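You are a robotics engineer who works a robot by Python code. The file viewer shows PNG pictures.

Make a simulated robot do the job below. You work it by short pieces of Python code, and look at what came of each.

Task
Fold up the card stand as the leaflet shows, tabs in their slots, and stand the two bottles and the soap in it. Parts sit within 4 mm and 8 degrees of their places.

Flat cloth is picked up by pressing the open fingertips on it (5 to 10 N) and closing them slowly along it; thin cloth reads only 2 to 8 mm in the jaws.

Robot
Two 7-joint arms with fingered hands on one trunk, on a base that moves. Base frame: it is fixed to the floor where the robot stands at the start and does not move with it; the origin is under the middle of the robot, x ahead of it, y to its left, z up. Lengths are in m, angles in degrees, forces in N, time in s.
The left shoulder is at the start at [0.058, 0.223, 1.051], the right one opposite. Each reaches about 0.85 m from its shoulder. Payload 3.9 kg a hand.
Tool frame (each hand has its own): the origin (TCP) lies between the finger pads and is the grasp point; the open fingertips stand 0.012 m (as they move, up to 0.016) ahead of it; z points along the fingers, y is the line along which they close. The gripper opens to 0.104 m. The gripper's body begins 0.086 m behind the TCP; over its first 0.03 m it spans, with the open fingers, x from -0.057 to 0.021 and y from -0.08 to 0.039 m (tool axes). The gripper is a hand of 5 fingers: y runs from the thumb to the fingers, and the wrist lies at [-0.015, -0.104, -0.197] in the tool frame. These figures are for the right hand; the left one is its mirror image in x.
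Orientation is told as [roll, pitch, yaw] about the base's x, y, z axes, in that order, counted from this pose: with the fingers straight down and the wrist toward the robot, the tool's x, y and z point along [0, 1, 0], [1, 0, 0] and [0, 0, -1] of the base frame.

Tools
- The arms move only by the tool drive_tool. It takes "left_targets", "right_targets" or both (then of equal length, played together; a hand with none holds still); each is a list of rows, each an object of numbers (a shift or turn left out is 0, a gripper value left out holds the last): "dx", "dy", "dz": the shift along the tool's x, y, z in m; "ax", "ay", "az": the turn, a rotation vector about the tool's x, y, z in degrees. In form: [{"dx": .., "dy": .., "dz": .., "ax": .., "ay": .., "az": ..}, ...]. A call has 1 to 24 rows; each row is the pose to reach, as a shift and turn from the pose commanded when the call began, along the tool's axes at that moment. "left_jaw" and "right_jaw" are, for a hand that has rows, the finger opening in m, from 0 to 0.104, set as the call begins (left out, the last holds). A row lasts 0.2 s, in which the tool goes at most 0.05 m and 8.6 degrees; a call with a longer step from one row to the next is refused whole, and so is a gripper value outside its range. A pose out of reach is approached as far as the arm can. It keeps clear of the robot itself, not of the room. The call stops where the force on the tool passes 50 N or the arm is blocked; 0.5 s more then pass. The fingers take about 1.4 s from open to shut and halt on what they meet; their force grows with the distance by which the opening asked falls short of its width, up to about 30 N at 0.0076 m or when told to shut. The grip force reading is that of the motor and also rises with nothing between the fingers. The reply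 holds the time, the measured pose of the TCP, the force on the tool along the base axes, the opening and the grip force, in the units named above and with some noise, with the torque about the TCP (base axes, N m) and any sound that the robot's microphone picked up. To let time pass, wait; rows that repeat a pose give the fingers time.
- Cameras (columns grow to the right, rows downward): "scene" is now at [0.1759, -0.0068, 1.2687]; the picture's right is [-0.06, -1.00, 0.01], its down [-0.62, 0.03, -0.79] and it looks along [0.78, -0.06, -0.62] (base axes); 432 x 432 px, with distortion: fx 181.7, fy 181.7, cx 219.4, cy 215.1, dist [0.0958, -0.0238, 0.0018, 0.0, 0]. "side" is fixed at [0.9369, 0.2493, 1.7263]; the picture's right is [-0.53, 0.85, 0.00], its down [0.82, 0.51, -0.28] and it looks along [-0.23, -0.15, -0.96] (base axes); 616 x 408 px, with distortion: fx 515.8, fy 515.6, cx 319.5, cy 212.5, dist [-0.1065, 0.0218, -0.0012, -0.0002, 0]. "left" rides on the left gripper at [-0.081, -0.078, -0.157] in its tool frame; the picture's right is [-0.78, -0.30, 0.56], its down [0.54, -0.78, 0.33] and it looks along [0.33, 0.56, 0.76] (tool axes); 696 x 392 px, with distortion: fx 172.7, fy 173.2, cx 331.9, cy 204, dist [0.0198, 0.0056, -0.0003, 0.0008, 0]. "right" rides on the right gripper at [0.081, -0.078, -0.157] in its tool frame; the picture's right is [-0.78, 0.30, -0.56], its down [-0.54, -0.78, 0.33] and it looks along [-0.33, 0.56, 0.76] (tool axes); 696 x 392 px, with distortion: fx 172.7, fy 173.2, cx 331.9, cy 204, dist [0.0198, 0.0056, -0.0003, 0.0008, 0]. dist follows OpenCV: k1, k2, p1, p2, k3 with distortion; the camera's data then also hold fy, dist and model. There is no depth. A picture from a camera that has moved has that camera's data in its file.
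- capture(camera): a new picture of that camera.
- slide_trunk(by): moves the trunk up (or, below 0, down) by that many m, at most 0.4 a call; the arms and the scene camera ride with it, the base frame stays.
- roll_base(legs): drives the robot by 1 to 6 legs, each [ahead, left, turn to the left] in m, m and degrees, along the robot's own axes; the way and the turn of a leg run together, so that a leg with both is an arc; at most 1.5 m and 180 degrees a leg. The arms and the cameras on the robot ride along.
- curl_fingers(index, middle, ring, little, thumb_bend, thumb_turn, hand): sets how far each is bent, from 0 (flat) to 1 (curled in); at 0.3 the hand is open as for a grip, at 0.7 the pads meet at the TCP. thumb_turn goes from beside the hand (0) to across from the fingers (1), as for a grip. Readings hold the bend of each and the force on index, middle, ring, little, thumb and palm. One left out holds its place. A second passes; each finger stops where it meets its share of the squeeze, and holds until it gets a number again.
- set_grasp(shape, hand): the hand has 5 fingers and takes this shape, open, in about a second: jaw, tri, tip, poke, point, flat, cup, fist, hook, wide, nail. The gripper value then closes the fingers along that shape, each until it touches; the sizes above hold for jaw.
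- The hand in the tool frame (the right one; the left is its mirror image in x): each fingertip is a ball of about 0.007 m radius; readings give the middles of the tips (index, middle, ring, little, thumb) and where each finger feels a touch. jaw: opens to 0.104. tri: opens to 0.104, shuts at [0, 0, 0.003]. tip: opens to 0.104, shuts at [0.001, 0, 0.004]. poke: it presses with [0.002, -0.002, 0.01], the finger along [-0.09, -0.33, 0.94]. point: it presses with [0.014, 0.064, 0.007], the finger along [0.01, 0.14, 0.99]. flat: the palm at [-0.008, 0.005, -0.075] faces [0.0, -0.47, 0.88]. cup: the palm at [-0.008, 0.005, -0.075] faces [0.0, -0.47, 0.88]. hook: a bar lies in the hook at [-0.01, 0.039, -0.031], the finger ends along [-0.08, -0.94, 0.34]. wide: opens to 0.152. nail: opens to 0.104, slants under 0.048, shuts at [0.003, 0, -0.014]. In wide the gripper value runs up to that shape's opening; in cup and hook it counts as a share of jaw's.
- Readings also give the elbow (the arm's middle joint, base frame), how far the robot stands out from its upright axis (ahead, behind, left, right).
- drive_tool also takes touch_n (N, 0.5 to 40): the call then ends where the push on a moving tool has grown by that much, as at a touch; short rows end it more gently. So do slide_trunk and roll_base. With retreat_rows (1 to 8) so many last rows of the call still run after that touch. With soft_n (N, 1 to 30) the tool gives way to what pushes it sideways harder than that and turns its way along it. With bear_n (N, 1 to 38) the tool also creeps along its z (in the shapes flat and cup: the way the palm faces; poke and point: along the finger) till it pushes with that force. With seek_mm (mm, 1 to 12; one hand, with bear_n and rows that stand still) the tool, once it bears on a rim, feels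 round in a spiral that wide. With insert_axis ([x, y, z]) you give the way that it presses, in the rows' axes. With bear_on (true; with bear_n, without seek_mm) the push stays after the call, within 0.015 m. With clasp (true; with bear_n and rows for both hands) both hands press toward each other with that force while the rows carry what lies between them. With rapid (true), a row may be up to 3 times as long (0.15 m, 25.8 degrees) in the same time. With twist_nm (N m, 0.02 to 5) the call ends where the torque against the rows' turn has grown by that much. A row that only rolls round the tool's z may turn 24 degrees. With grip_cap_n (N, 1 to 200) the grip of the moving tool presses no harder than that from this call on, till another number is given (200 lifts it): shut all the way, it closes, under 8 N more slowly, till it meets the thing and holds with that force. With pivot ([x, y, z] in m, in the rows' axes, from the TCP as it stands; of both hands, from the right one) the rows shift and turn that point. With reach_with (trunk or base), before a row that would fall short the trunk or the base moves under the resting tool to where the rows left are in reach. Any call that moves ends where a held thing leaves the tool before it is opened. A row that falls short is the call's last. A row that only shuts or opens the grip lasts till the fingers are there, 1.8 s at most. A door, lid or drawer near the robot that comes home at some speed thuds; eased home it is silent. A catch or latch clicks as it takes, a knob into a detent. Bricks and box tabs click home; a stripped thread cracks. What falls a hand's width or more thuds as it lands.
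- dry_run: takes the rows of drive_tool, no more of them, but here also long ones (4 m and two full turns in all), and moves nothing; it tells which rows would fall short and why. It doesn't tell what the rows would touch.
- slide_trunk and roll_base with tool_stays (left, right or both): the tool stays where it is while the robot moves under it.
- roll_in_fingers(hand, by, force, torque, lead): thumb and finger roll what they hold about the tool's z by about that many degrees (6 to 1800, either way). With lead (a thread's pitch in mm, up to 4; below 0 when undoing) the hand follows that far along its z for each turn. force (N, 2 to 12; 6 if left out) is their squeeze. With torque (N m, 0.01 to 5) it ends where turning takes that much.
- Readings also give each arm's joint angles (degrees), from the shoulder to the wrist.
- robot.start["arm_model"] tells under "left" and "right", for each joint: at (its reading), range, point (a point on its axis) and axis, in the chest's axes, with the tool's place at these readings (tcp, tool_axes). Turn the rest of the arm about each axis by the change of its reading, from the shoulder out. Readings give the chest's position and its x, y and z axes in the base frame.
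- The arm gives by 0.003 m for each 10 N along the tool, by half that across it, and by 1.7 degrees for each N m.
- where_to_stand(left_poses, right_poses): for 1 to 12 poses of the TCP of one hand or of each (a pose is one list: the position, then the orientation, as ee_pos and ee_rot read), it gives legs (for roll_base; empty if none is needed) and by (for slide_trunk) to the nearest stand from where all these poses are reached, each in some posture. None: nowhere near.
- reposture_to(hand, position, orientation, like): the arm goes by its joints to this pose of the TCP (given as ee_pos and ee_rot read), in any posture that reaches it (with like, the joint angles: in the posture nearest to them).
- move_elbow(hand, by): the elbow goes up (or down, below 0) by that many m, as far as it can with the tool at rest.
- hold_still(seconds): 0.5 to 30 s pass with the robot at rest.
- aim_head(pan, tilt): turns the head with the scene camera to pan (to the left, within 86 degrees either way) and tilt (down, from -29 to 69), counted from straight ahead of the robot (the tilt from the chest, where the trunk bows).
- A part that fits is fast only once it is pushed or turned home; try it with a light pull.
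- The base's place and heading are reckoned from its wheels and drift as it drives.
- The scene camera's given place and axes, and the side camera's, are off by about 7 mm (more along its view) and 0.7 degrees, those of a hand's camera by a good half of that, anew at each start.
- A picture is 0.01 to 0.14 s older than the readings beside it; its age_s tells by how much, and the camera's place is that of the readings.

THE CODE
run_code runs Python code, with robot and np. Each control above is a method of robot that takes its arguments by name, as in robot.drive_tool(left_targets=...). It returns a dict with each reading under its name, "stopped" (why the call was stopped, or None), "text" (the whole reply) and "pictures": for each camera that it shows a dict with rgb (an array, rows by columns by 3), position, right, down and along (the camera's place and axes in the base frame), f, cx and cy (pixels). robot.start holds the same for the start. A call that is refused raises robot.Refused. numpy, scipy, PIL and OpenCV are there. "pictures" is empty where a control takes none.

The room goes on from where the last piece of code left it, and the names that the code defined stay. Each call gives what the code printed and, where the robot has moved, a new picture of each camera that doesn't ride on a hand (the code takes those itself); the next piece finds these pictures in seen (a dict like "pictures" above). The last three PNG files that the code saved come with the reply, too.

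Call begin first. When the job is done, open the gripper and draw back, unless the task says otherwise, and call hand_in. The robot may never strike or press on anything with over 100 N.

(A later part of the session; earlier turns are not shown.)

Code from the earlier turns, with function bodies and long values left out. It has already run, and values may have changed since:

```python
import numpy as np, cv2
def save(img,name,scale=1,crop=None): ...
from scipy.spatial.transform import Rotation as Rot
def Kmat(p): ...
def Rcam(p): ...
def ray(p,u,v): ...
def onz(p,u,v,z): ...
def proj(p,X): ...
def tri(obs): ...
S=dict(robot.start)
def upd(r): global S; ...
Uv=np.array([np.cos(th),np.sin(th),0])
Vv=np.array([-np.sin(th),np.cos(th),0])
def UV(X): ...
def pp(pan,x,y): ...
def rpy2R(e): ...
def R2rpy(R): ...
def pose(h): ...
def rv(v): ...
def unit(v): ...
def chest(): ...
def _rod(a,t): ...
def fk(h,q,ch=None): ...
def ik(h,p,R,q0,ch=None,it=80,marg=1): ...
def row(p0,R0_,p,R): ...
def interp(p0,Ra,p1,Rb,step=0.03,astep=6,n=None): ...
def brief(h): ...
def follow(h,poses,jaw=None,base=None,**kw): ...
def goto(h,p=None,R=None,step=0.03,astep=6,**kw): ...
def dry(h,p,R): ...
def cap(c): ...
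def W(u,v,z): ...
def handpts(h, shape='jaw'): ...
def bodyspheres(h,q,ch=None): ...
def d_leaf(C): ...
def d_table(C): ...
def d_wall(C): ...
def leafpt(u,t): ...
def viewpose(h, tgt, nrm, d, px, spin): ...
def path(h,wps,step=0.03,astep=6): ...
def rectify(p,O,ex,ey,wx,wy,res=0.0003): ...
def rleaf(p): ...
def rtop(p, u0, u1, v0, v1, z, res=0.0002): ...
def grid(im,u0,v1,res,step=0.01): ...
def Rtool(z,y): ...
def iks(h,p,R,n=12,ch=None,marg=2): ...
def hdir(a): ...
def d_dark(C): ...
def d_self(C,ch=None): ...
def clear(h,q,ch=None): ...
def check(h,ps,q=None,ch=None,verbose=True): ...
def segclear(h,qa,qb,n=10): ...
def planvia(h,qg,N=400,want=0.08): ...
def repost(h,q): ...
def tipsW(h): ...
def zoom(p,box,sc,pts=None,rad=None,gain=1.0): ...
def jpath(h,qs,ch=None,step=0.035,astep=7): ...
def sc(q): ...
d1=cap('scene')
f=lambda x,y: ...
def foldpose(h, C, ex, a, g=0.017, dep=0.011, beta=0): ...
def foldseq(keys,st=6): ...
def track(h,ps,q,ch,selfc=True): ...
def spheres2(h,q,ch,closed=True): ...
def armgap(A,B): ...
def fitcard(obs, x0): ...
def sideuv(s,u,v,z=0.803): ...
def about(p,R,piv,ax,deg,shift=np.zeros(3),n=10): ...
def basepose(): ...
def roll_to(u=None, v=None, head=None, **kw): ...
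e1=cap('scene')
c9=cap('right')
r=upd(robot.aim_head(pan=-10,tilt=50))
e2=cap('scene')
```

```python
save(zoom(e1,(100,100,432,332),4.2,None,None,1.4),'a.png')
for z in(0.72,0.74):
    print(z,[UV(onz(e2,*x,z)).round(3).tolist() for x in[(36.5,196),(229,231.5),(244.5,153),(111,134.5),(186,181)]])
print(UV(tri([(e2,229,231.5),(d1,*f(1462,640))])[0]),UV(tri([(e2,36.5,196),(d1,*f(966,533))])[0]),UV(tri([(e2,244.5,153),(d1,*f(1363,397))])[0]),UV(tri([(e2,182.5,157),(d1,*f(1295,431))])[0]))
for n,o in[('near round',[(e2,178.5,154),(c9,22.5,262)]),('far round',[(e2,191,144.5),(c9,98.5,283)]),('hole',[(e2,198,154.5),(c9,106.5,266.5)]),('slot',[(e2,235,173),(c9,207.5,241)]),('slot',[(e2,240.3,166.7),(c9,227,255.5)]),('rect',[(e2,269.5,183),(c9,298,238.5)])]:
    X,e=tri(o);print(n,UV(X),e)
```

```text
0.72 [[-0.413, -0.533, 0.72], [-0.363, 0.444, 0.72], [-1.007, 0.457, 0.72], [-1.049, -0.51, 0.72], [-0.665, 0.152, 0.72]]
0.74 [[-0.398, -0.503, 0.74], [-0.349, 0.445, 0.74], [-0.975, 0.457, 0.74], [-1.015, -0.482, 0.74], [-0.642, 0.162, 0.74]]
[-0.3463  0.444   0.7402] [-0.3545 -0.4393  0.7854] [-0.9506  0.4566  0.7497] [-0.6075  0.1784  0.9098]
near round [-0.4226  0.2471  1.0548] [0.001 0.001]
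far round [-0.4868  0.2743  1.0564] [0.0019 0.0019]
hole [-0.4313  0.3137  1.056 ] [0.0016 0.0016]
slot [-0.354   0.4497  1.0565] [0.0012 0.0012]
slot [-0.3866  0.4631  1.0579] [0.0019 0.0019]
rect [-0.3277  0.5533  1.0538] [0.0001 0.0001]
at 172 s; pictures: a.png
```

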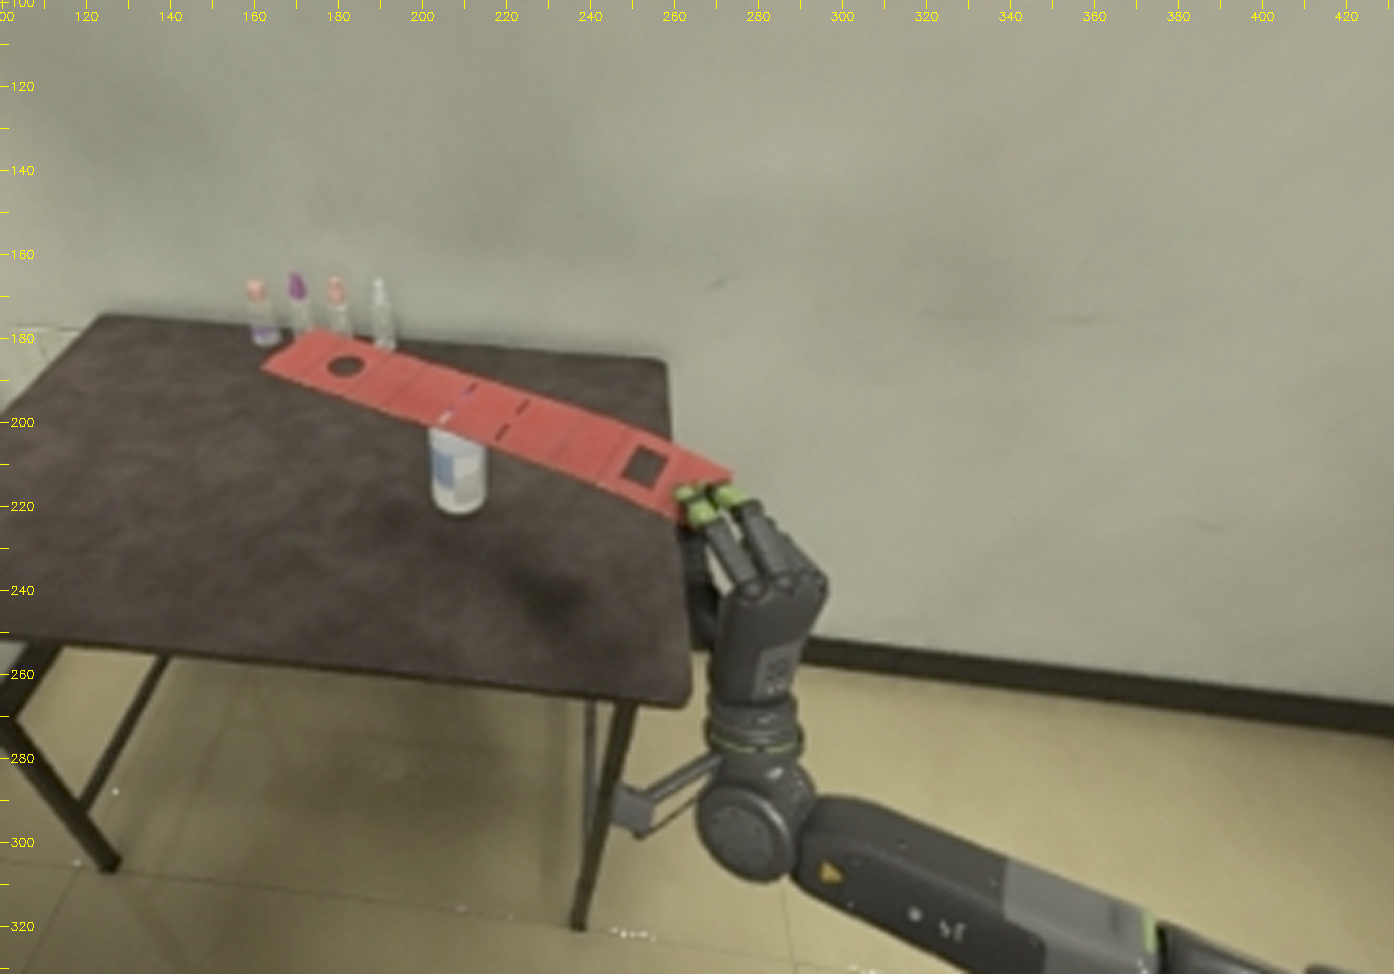

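```python
DK=dict(u=-0.345,v0=-0.52,v1=0.45,z=0.75)
def d_dark(C):
    u=C@Uv;v=C@Vv;z=C[:,2]
    a=np.stack([u-DK['u'],v-DK['v1'],z-DK['z']],1);return np.where((a<0).all(1),a.max(1),np.linalg.norm(np.maximum(a,0),axis=1))
p,R=pose('right');R1=rv([0,0,21])@R
ps=path('right',[(W(-0.39,0.50,1.05),R1)],step=0.012,astep=2.5);em,cm,q=check('right',ps)
G=[]
if em<0.003 and cm.min()>0.02:
    follow('right',ps);brief('right');G.append(cap('right'))
    r=upd(robot.slide_trunk(by=-0.15));brief('right');brief('left');print(S['right_fingertips'],S['chest position']);G.append(cap('right'))
    save(np.vstack([zoom(g,(0,150,500,392),2.8,None,None,1.3) for g in G]),'a.png')
    e3=cap('scene');save(zoom(e3,(60,80,400,340),4),'b.png')
```

```text
check right err 0.0001 clear leaf/table/wall/dark/self [0.9241 0.8699 1.2074 0.1649 0.2165] q [  41.   42.  -75.   80. -110.  -84.  172.]
right t 175.0 UV [-0.3893  0.4982  1.0512] rot [157.6, -69.0, 123.6] F [-0.3, -0.2, 0.1] w 0.0 ff 18.0 [7.8, 8.6, 0.0, 0.0, 16.6, 0.0] q [38.0, 42.0, -69.6, 81.5, -113.0, -80.3, 172.5] elb [-0.1291  0.8364  1.0131] stop None
right t 177.4 UV [-0.3892  0.4983  0.9028] rot [158.4, -68.3, 123.0] F [-0.4, 0.3, -0.2] w 0.0003 ff 18.3 [7.6, 7.9, 0.0, 0.1, 15.6, 0.0] q [37.4, 45.3, -61.8, 91.4, -117.1, -77.8, 169.3] elb [-0.1393  0.8489  0.844 ] stop None
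left t 177.4 UV [ 0.035  -0.168   1.0918] rot [1.6, -40.7, -74.6] F [-0.3, 0.0, 0.1] w 0.1037 ff 0.1 [0.1, 0.0, 0.0, 0.1, 0.0, 0.0] q [73.7, 131.1, -52.2, 130.0, 46.8, -39.7, 69.3] elb [0.4599 0.0829 1.1543] stop None
[[0.006, 0.0048, 0.0031], [-0.0095, 0.0047, 0.0031], [-0.0255, -0.0039, -0.0646], [-0.0372, -0.0058, -0.0711], [0.0, -0.0078, 0.0019]] [-0.3, 0.4182, 1.0599]
at 177 s; pictures: scene, side, a.png, b.png
```

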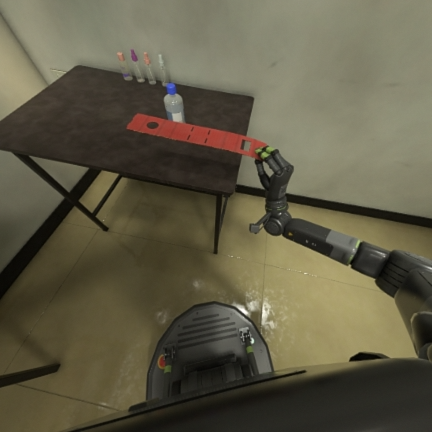

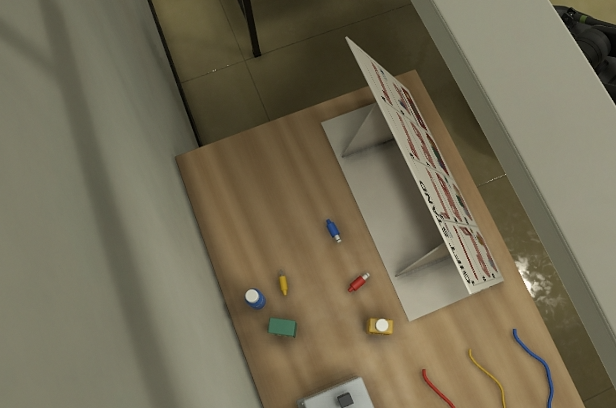

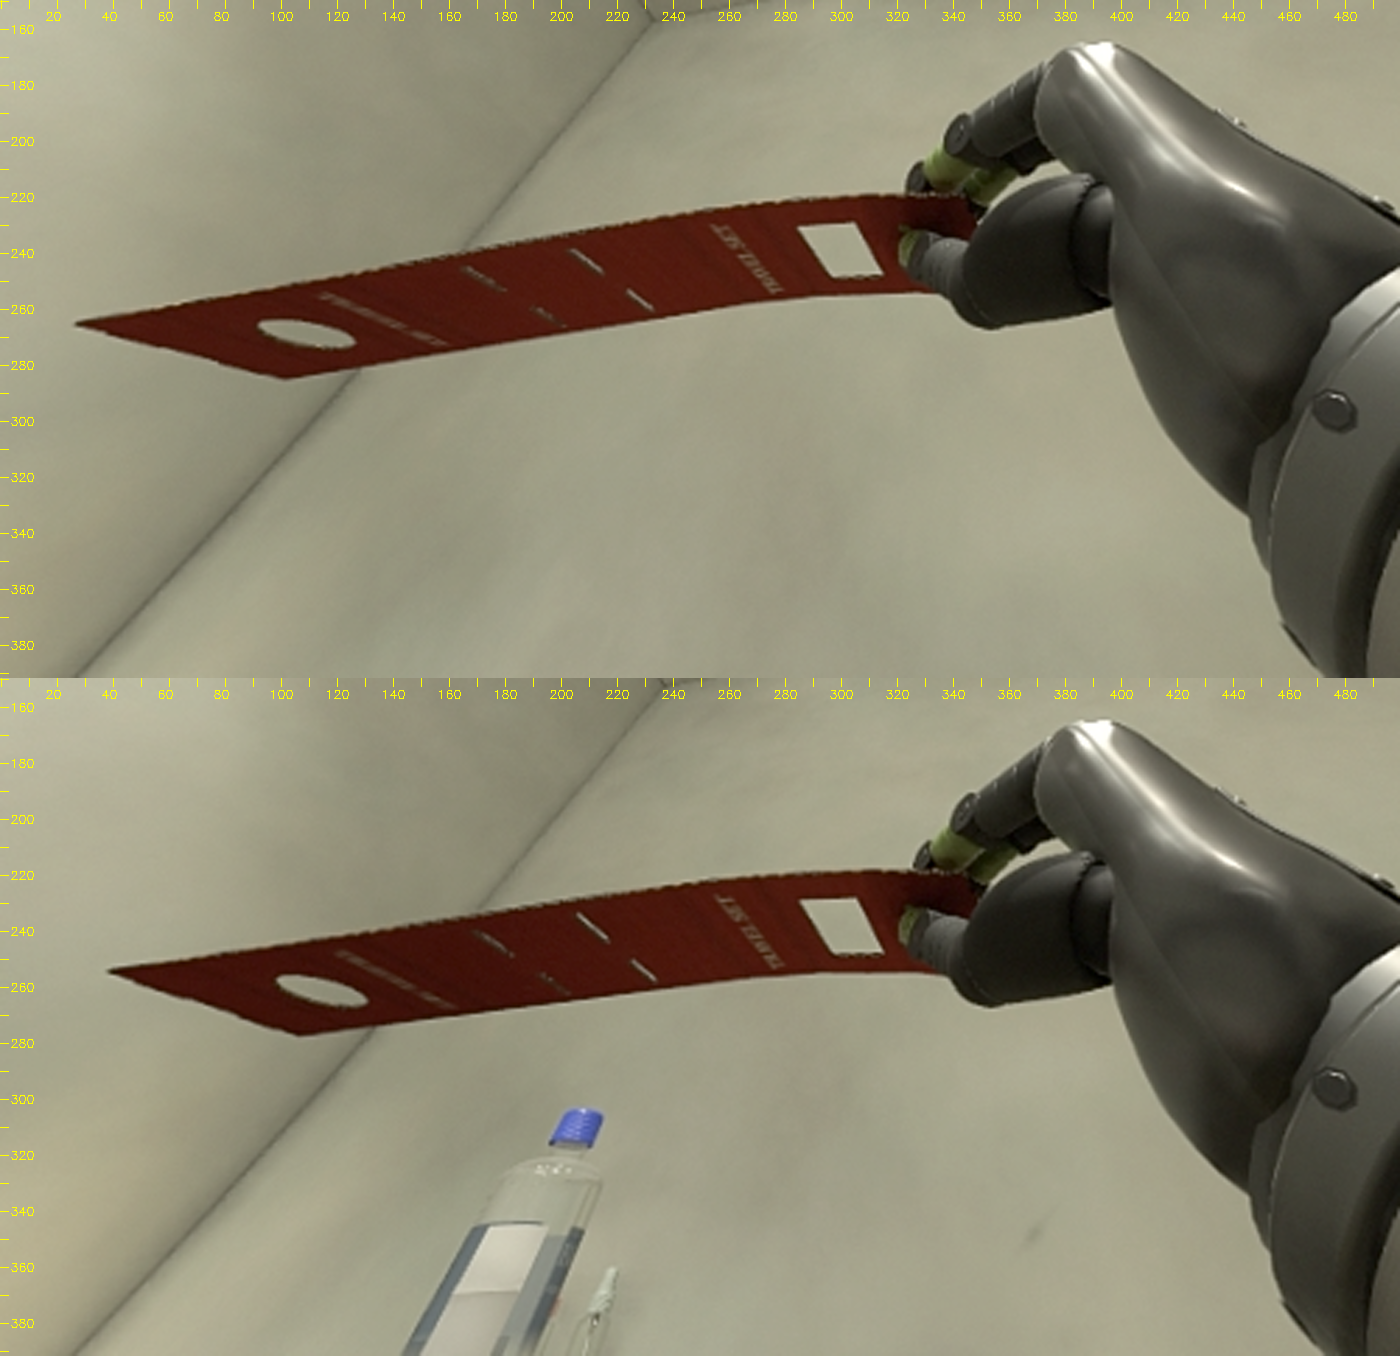

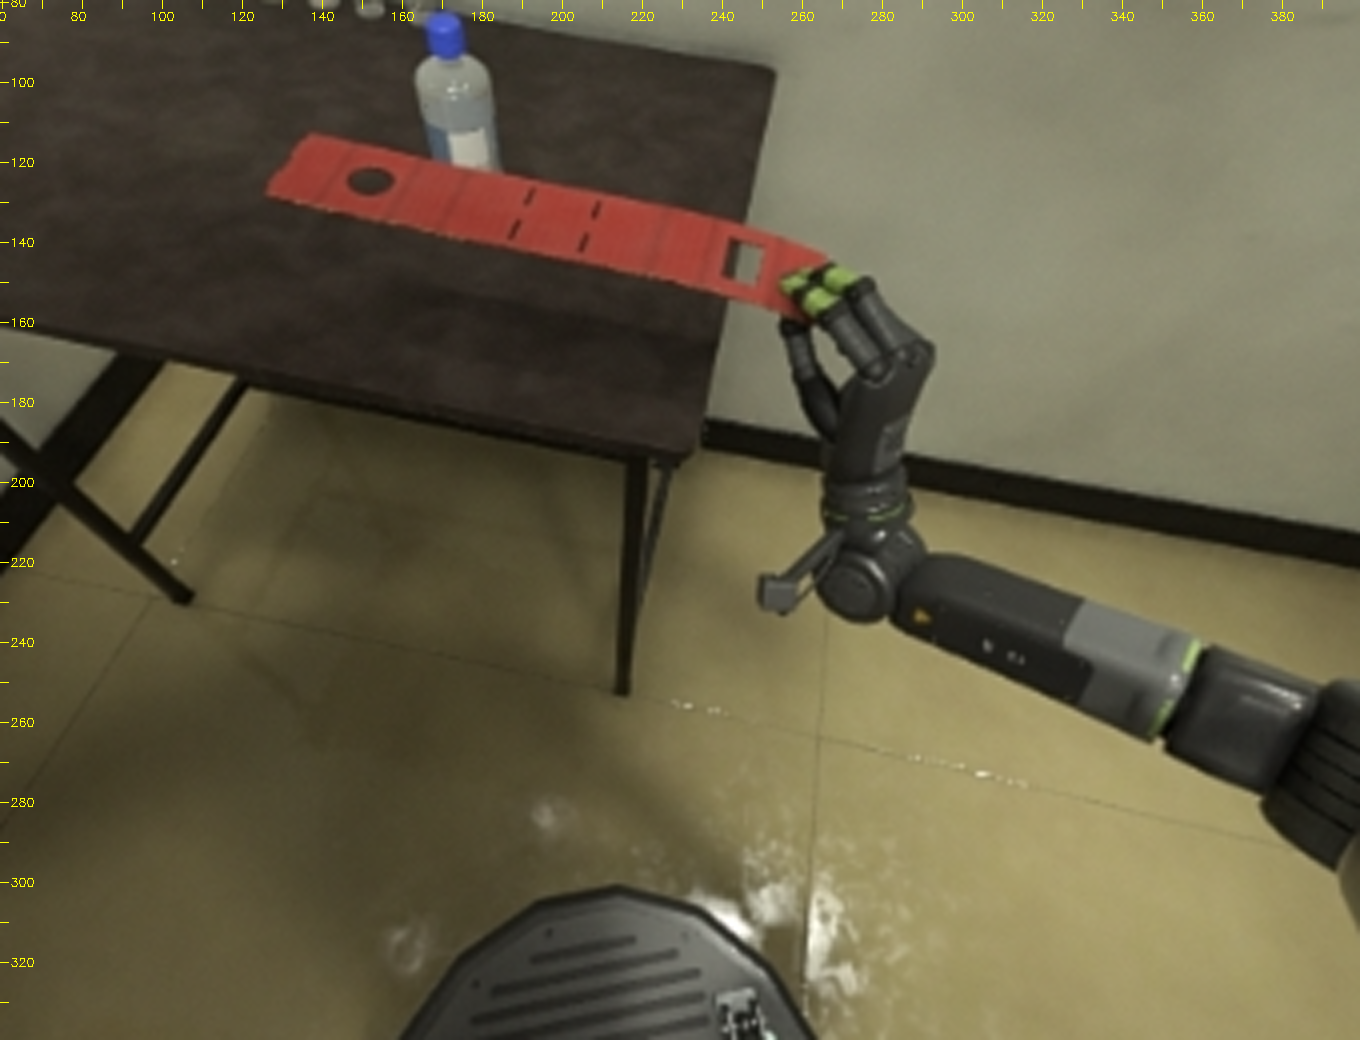

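```python
l1=cap('left');save(zoom(l1,(0,0,696,392),2.2,None,None,1.3),'a.png')
for n,o in[('near corner',[(e2,229,230.5),(e3,234,193),(e1,264,267)]),('far corner',[(e2,244.5,153),(e3,254,96.5),(e1,258,185)]),('cap',[(e2,182.5,157),(e3,171,85),(G[1],207,305)])]:
    X,e=tri(o);print(n,UV(X),e)
```

```text
near corner [-0.3579  0.4464  0.7371] [0.0027 0.0049 0.0023]
far corner [-0.9553  0.4607  0.7517] [0.003  0.0047 0.002 ]
cap [-0.6056  0.1872  0.9224] [0.0062 0.004  0.0025]
at 177 s; pictures: a.png
```

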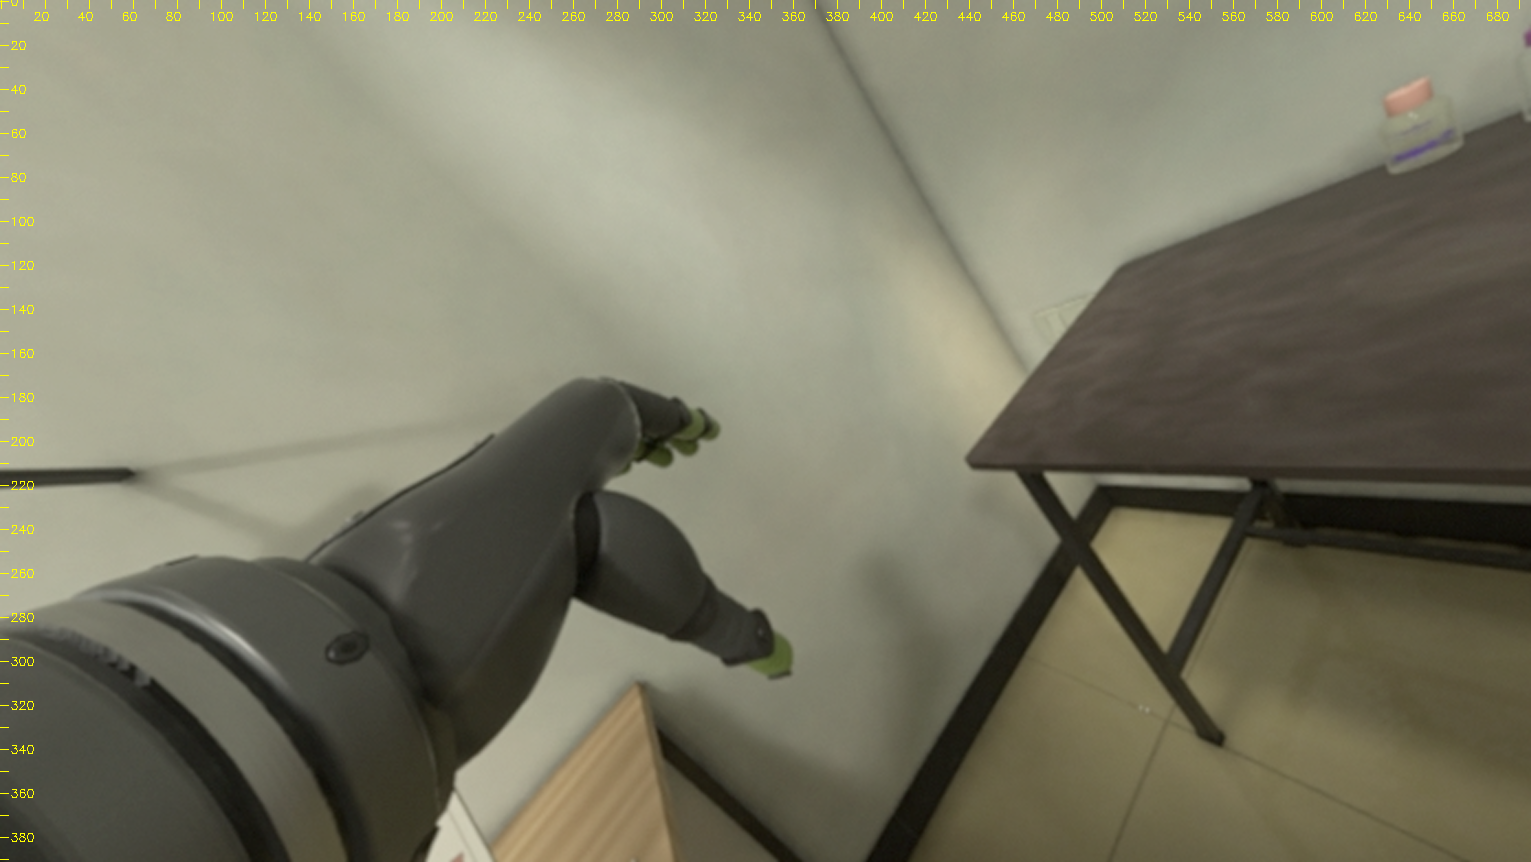

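```python
p,R=pose('right')
Rl=rv(hdir(-4+270)*-5)@Rtool(hdir(226.4),[0,0,1])
print(np.degrees(Rot.from_matrix(R.T@Rl).magnitude()),R[:,1],Rl[:,1])
ps=path('right',[(W(-0.40,0.495,0.81),R),(W(-0.40,0.495,0.772),Rl)],step=0.008,astep=2);em,cm,q=check('right',ps)
if em<0.003 and cm.min()>0.01:
    follow('right',ps,touch_n=6);brief('right');print(S['right_fingertips']);G.append(cap('right'))
    save(zoom(G[-1],(0,100,500,392),2.8,None,None,1.3),'a.png')
    e4=cap('scene');save(zoom(e4,(80,100,330,280),5.5,None,None,1.4),'b.png')
```

```text
20.73639969209953 [-0.2014  0.3101  0.9291] [0.0556 0.0672 0.9962]
check right err 0.002 clear leaf/table/wall/dark/self [0.9289 0.8736 1.2019 0.0146 0.222 ] q [  68.   41. -123.   76.  -92.  -98.  162.]
right t 183.7 UV [-0.3992  0.4966  0.7699] rot [-127.6, -85.1, 48.2] F [0.4, -0.4, 0.0] w 0.0001 ff 18.0 [6.6, 8.6, 0.1, 0.0, 15.3, 0.1] q [57.2, 45.6, -103.6, 77.3, -103.6, -88.3, 162.4] elb [-0.1927  0.8288  0.882 ] stop None
[[0.0084, 0.004, 0.0027], [-0.0081, 0.0045, 0.0032], [-0.0255, -0.0039, -0.0646], [-0.0372, -0.0058, -0.0711], [-0.0007, -0.0073, 0.0021]]
at 184 s; pictures: scene, side, a.png, b.png
```

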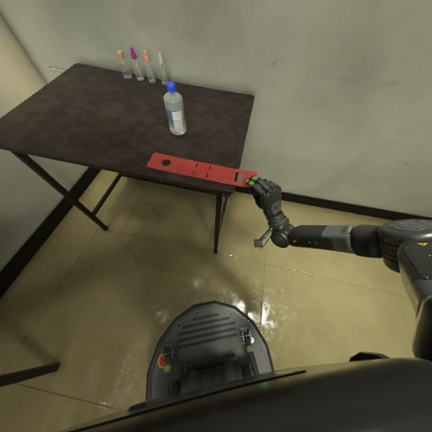

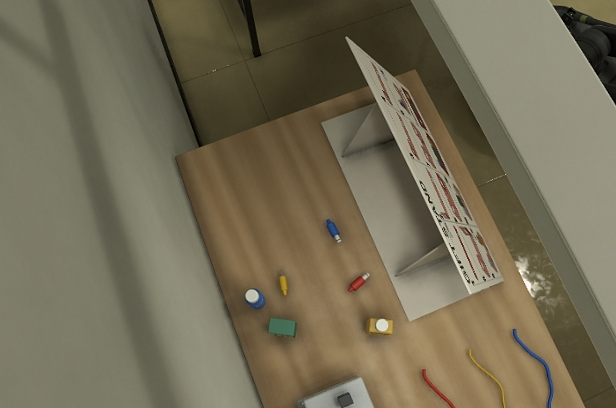

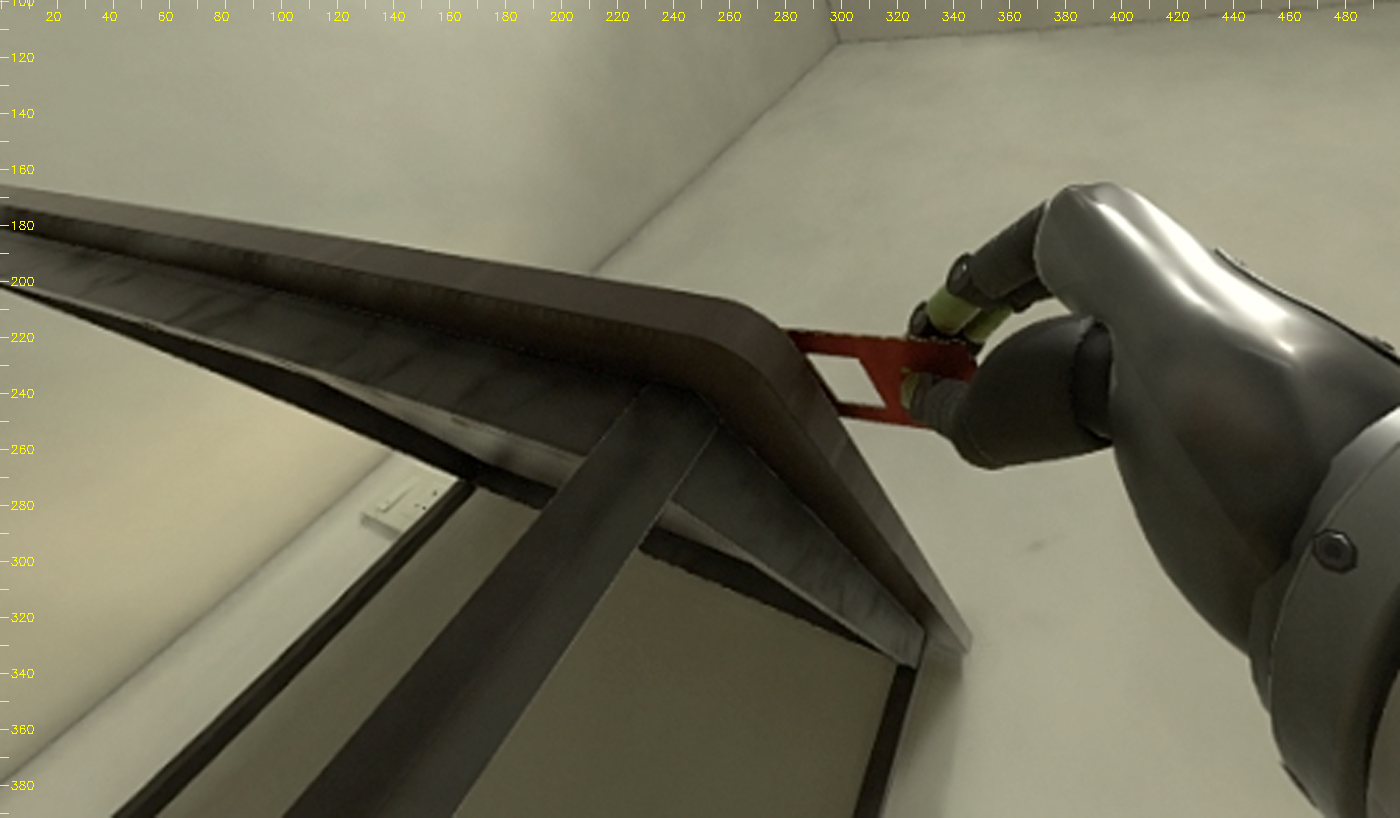

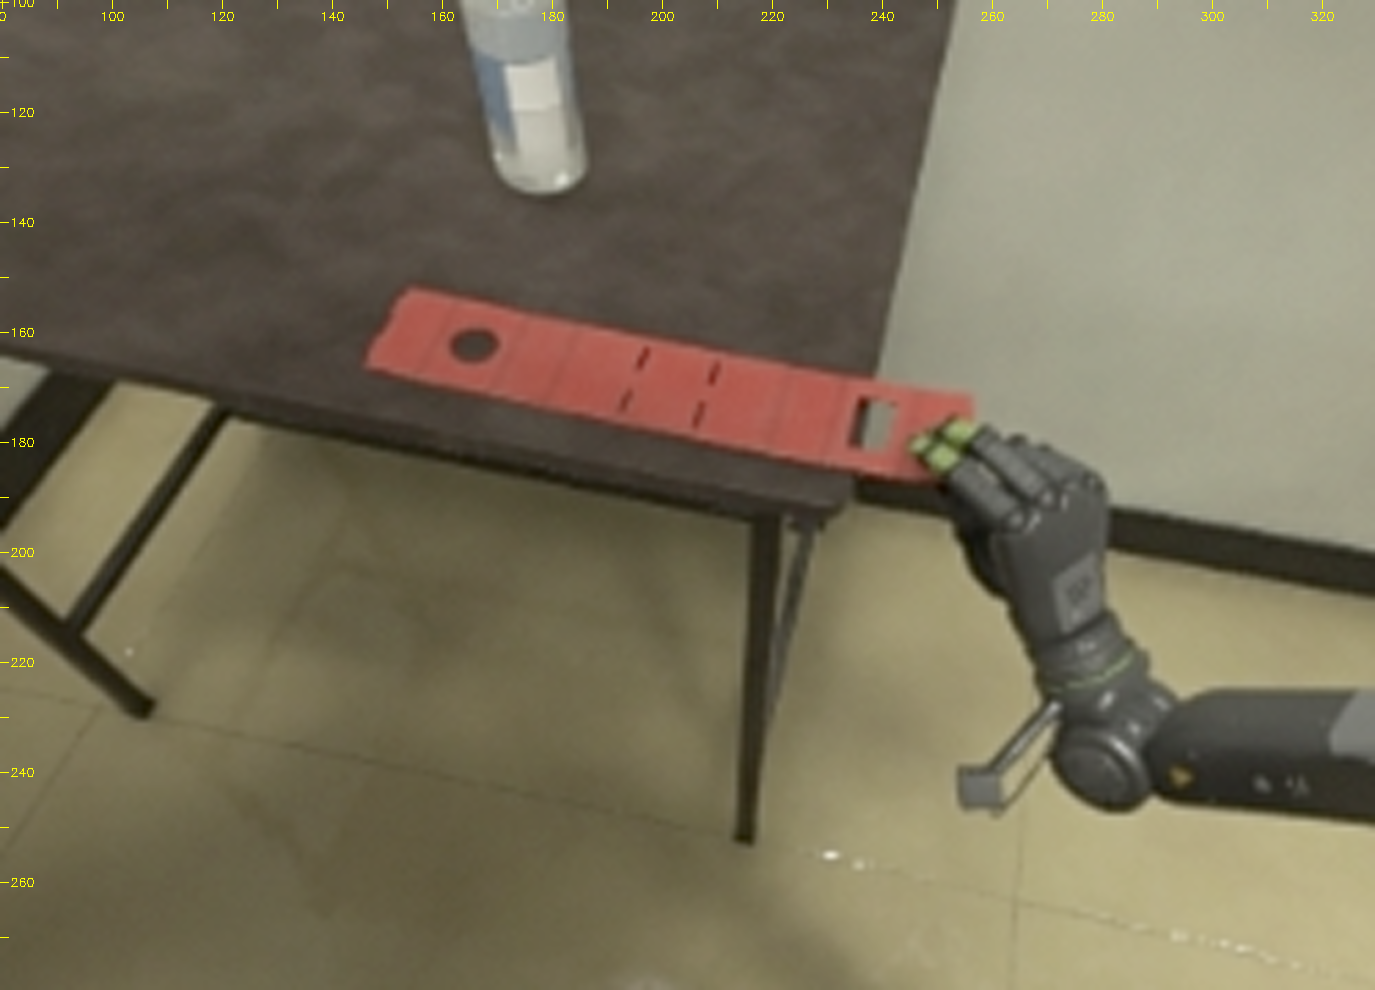

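```python
def plane(p,a_,b_):
    o,d1_=ray(p,*a_);_,d2_=ray(p,*b_);return o,unit(np.cross(d1_,d2_))
def onplane(p,uv,pl):
    o,d=ray(p,*uv);return o+d*((pl[0]-o)@pl[1])/(d@pl[1])
g=G[-1]
pl1=plane(g,(288,227),(346,326));pl2=plane(g,(0,165.5),(240,203.5))
for uv in[(252.5,102),(246,135),(240,166)]:print('side edge',UV(onplane(e4,uv,pl1)))
for uv in[(80,162.3),(150,176.3),(215,189.3)]:print('front edge',UV(onplane(e4,uv,pl2)))
pl3=plane(l1,(441,208),(690,213.5))
for uv in[(0,165.5),(120,184.5),(240,203.5)]:print('front edge L',UV(onplane(g,uv,pl3)))
```

```text
side edge [-0.879   0.4622  0.7606]
side edge [-0.642   0.4582  0.7597]
side edge [-0.4667  0.4554  0.7589]
front edge [-0.364  -0.0857  0.7572]
front edge [-0.3561  0.1577  0.7555]
front edge [-0.3479  0.3855  0.7534]
front edge L [-0.3748 -0.2584  0.7622]
front edge L [-0.3531  0.205   0.7537]
front edge L [-0.3426  0.4216  0.7501]
at 184 s; pictures: none, as the robot has not moved
```

```python
DK=dict(u=-0.347,v0=-0.52,v1=0.456,z=0.756)
p,R=pose('right')
goto('right',p+[0,0,-0.011],R,step=0.004);brief('right')
e4=cap('scene')
def rdark(p,z=0.757,u0=-0.47,u1=-0.27,v0=0.08,v1=0.56,res=0.0003):
    # seen as from the robot: picture right = +V, picture down = +U
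    im=rectify(p,W(u0,v0,z),Vv,Uv,v1-v0,u1-u0,res);im=(255*(im/255.)**(1/1.3)).astype(np.uint8)
    for k in range(int(np.ceil(v0/.01)),int(v1/.01)+1):
        x=int(round((k*.01-v0)/res));cv2.line(im,(x,0),(x,10),(255,255,0),1)
        if k%2==0:cv2.putText(im,'%d'%(k*10),(x-12,24),0,.4,(255,255,0),1)
    for k in range(int(np.ceil(u0/.01)),int(np.floor(u1/.01))+1):
        y=int(round((k*.01-u0)/res));cv2.line(im,(0,y),(10,y),(255,255,0),1)
        if k%2==0:cv2.putText(im,'%d'%(k*10),(12,y+4),0,.4,(255,255,0),1)
    return im
save(rdark(e4),'a.png')
```

```text
right t 184.6 UV [-0.4002  0.4969  0.7598] rot [-128.5, -85.1, 49.1] F [-0.2, -0.7, 0.5] w 0.0001 ff 18.1 [7.1, 9.3, 0.0, 0.0, 16.0, 0.0] q [56.2, 44.1, -103.5, 74.5, -103.9, -89.3, 163.5] elb [-0.1905  0.8237  0.8765] stop None
at 185 s; pictures: scene, side, a.png
```

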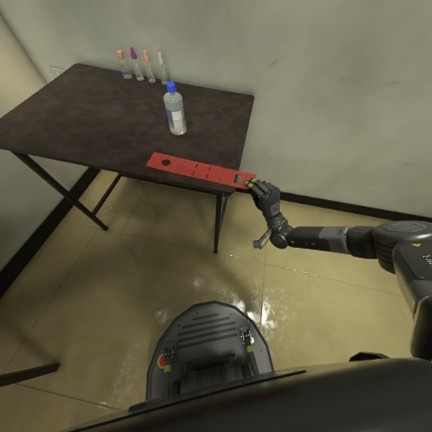

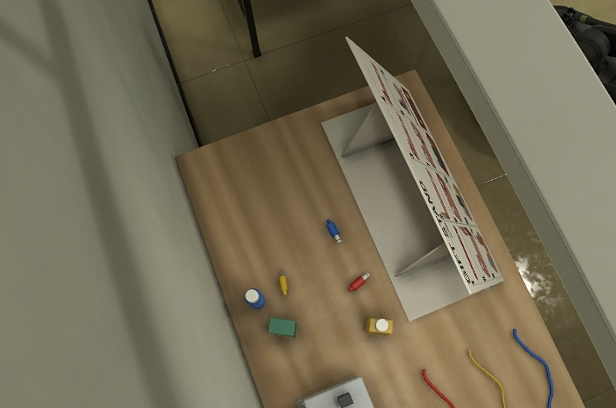

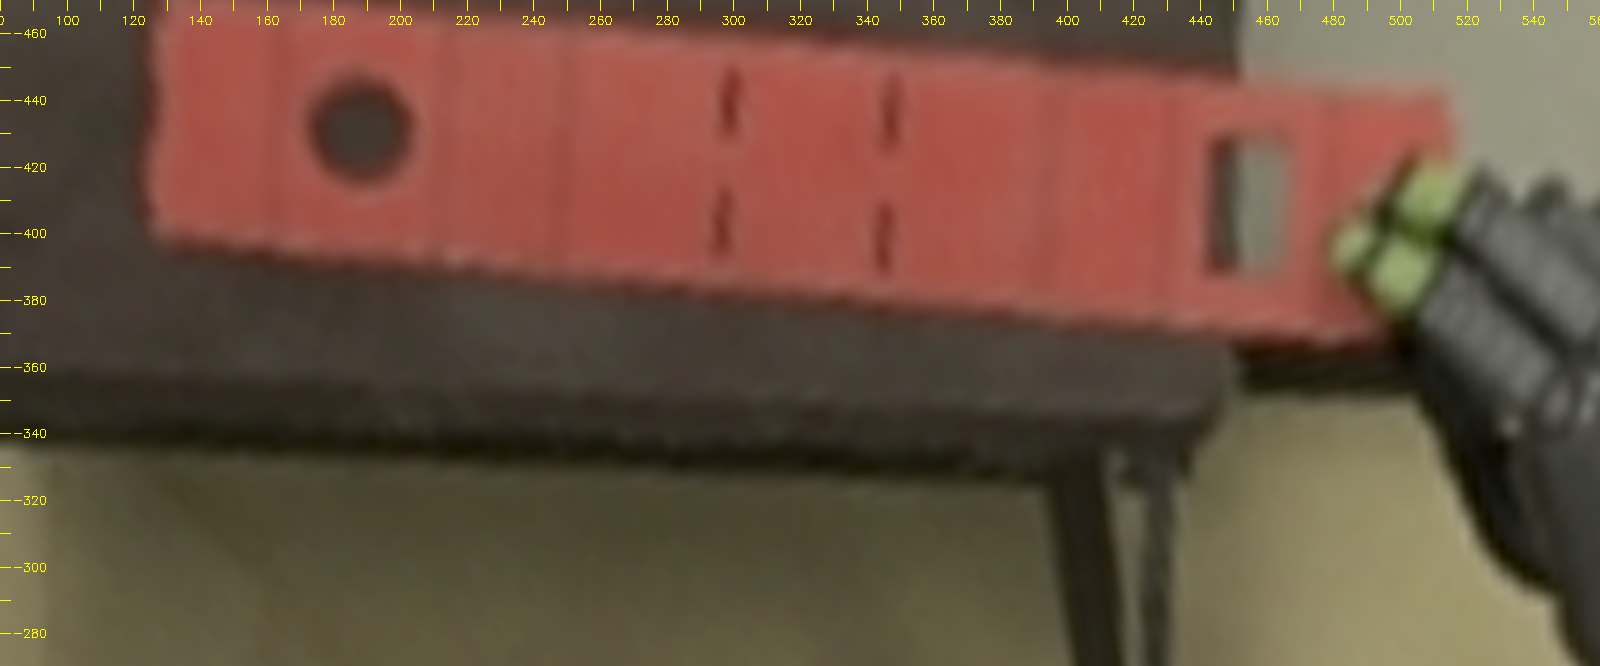

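```python
p,R=pose('right')
ps=path('right',[(p+W(0.016,0,0),rv([0,0,6.5])@R)],step=0.003,astep=0.8);em,cm,q=check('right',ps)
print(dry('right',*ps[-1])[:100])
if em<0.003:
    follow('right',ps);brief('right');upd(robot.hold_still(seconds=0.5))
    e4=cap('scene');save(rdark(e4),'a.png')
```

```text
check right err 0.0001 clear leaf/table/wall/dark/self [0.9438 0.8957 1.2192 0.0302 0.2402] q [  57.   45. -106.   74. -108.  -90.  169.]
every row is in reach
right fingertips at the last pose, as now bent (base frame): [[-0.618, -0.023,
right t 187.4 UV [-0.3836  0.497   0.7584] rot [-124.0, -85.2, 51.4] F [0.6, 0.3, 0.2] w 0.0001 ff 17.9 [6.6, 9.5, 0.1, 0.1, 16.1, 0.0] q [58.3, 45.0, -107.3, 74.5, -107.3, -90.3, 168.5] elb [-0.1939  0.8257  0.8847] stop None
at 188 s; pictures: scene, side, a.png
```

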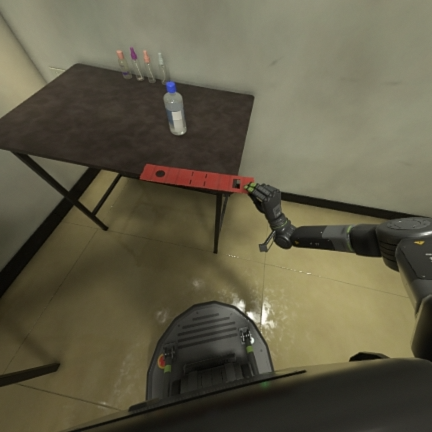

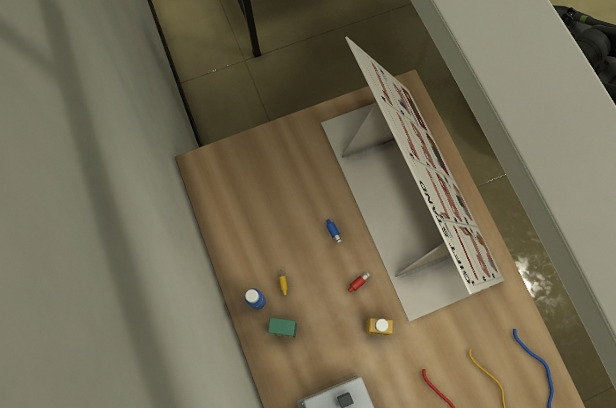

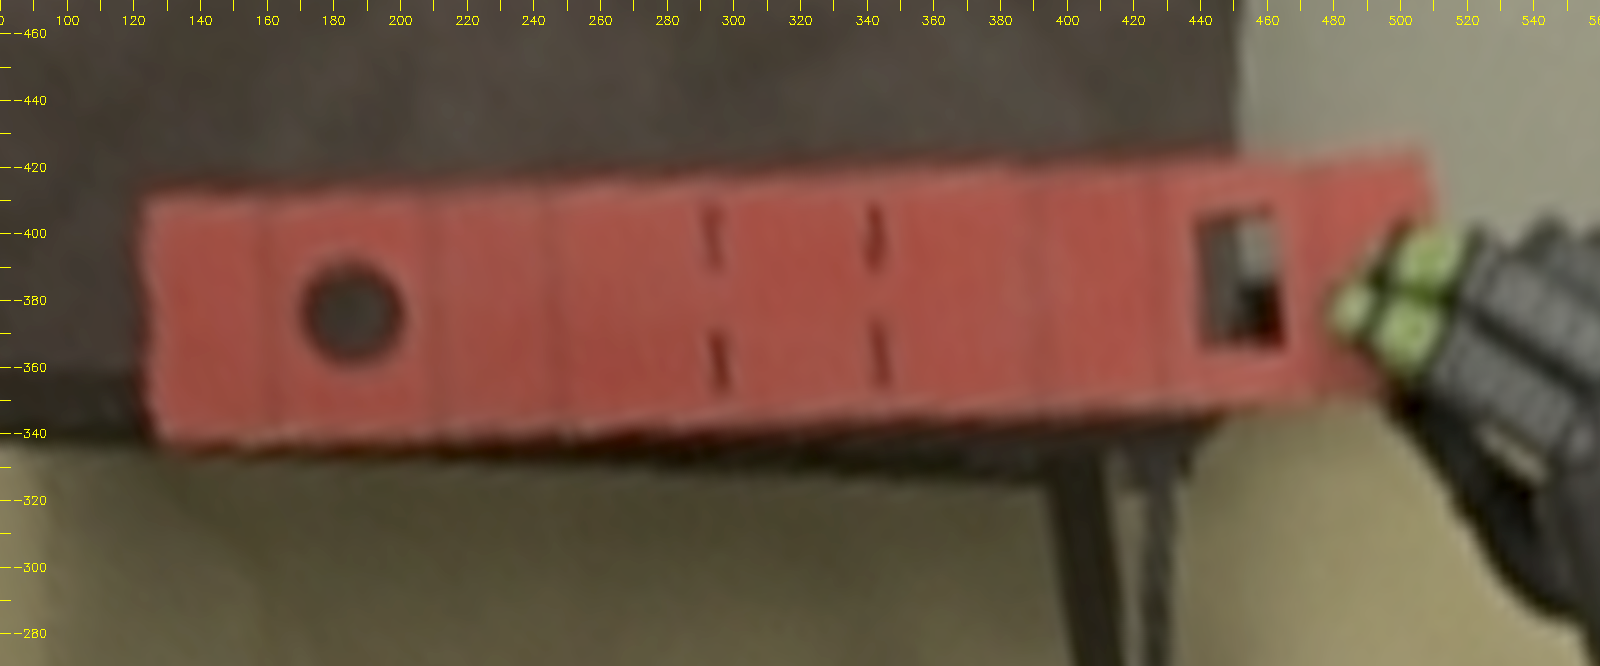

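```python
p,R=pose('right')
ps=path('right',[(p+W(0.002,0,0),rv([0,0,1.6])@R)],step=0.003,astep=0.5)
follow('right',ps);brief('right')
r=upd(robot.drive_tool(right_targets=[{}]*3,right_jaw=0.006))
r=upd(robot.drive_tool(right_targets=[{}]*3,right_jaw=0.03));brief('right')
p,R=pose('right');goto('right',p-0.07*R[:,2],R,step=0.01);brief('right')
e4=cap('scene');save(rdark(e4),'a.png')
```

```text
right t 189.3 UV [-0.3817  0.497   0.7589] rot [-122.7, -85.0, 51.6] F [-0.9, 0.4, -0.7] w 0.0001 ff 17.9 [6.5, 9.9, 0.1, 0.1, 16.5, 0.0] q [58.6, 45.2, -107.7, 73.9, -108.4, -90.6, 170.0] elb [-0.1924  0.8267  0.8886] stop None
right t 192.2 UV [-0.3816  0.4968  0.7587] rot [-123.1, -85.1, 51.9] F [-0.2, 0.2, -0.5] w 0.0311 ff 0.0 [0.0, 0.0, 0.1, 0.1, 0.0, 0.1] q [58.6, 45.2, -107.7, 73.9, -108.4, -90.6, 170.0] elb [-0.1946  0.8282  0.8876] stop None
right t 194.2 UV [-0.3407  0.5542  0.7576] rot [-123.1, -85.1, 51.9] F [0.3, 0.0, 0.0] w 0.0312 ff 0.1 [0.1, 0.0, 0.0, 0.0, 0.0, 0.1] q [55.0, 53.4, -109.2, 80.8, -112.2, -95.4, 168.4] elb [-0.1741  0.8722  0.8984] stop None
at 194 s; pictures: scene, side, a.png
```

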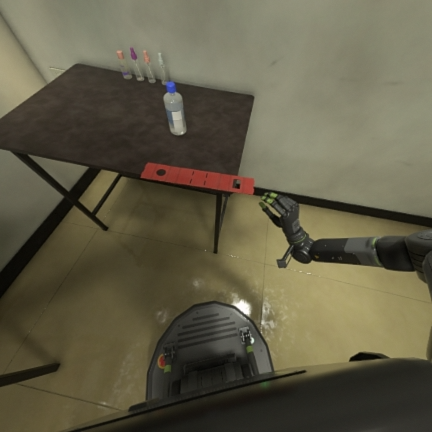

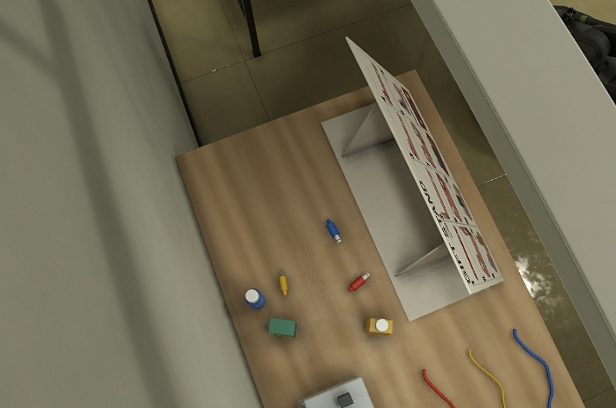

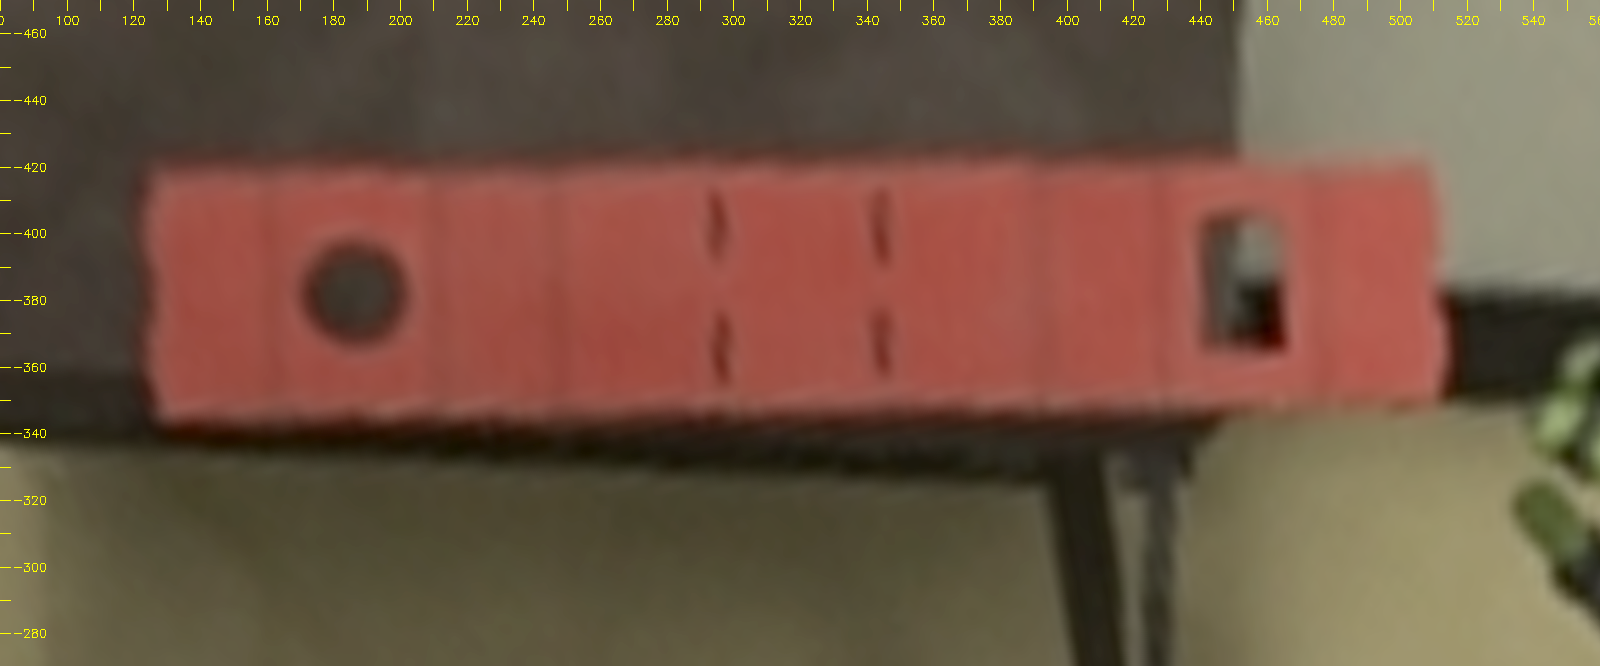

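```python
def Rb(e):
    # orientation given relative to the robot's present heading
    return rv([0,0,S['robot x, y, heading'][2]])@rpy2R(e)
def B2W(x):
    b,h=basepose();return b+rv([0,0,h])@np.array(x,float)
def W2B(X):
    b,h=basepose();return rv([0,0,-h])@(np.array(X)-b)
print(W2B(W(-0.346,0.32,0.757)),W2B(chest()[0]))
Rh=Rb([20,-8,35])
ph=W(-0.38,0.40,0.88)
qh,e=ik('right',ph,Rh,[55,30,-45,80,80,-55,-5]);print(qh.round(),e,clear('right',qh))
p,R=pose('right')
ps0=path('right',[(W(-0.28,0.60,0.90),R)]);em,cm,q1=check('right',ps0)
follow('right',ps0);brief('right')
ps,qq=jpath('right',[qh]);em,cm,q=check('right',ps);print([UV(p).round(2).tolist() for p,R in ps[::3]])
ps2=path('right',[(ph,Rh)]);check('right',ps2)
```

```text
[ 0.5553 -0.016   0.757 ] [ 0.0189 -0.0017  1.0576]
[ 66.  39. -43.  98.  77. -68.  14.] 0.00014012133709132764 [0.9442 0.8912 1.0774 0.1048 0.2389]
check right err 0.0 clear leaf/table/wall/dark/self [0.9442 0.8962 1.2847 0.0959 0.2118] q [  64.   81. -110.  116. -117.  -84.  164.]
right t 196.0 UV [-0.2804  0.5989  0.8989] rot [-122.9, -85.0, 51.8] F [-0.2, 0.4, 0.1] w 0.0312 ff 0.0 [0.0, 0.0, 0.1, 0.1, 0.0, 0.0] q [61.5, 80.8, -107.1, 116.5, -117.0, -83.7, 164.1] elb [-0.1078  0.9679  1.0049] stop None
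check right err 0.0002 clear leaf/table/wall/dark/self [0.9448 0.8915 1.0778 0.0435 0.2212] q [ 88.  48. -76.  98.  91. -48.  16.]
[[-0.31, 0.6, 0.91], [-0.39, 0.62, 0.91], [-0.46, 0.64, 0.91], [-0.51, 0.66, 0.89], [-0.53, 0.66, 0.85], [-0.53, 0.63, 0.81], [-0.5, 0.57, 0.79], [-0.47, 0.51, 0.8], [-0.42, 0.45, 0.83], [-0.38, 0.4, 0.88]]
check right err 0.0002 clear leaf/table/wall/dark/self [0.9448 0.8913 1.0774 0.097  0.2054] q [ 136.   33. -147.   98.   -3.   15.  140.]
at 196 s; pictures: scene, side
```

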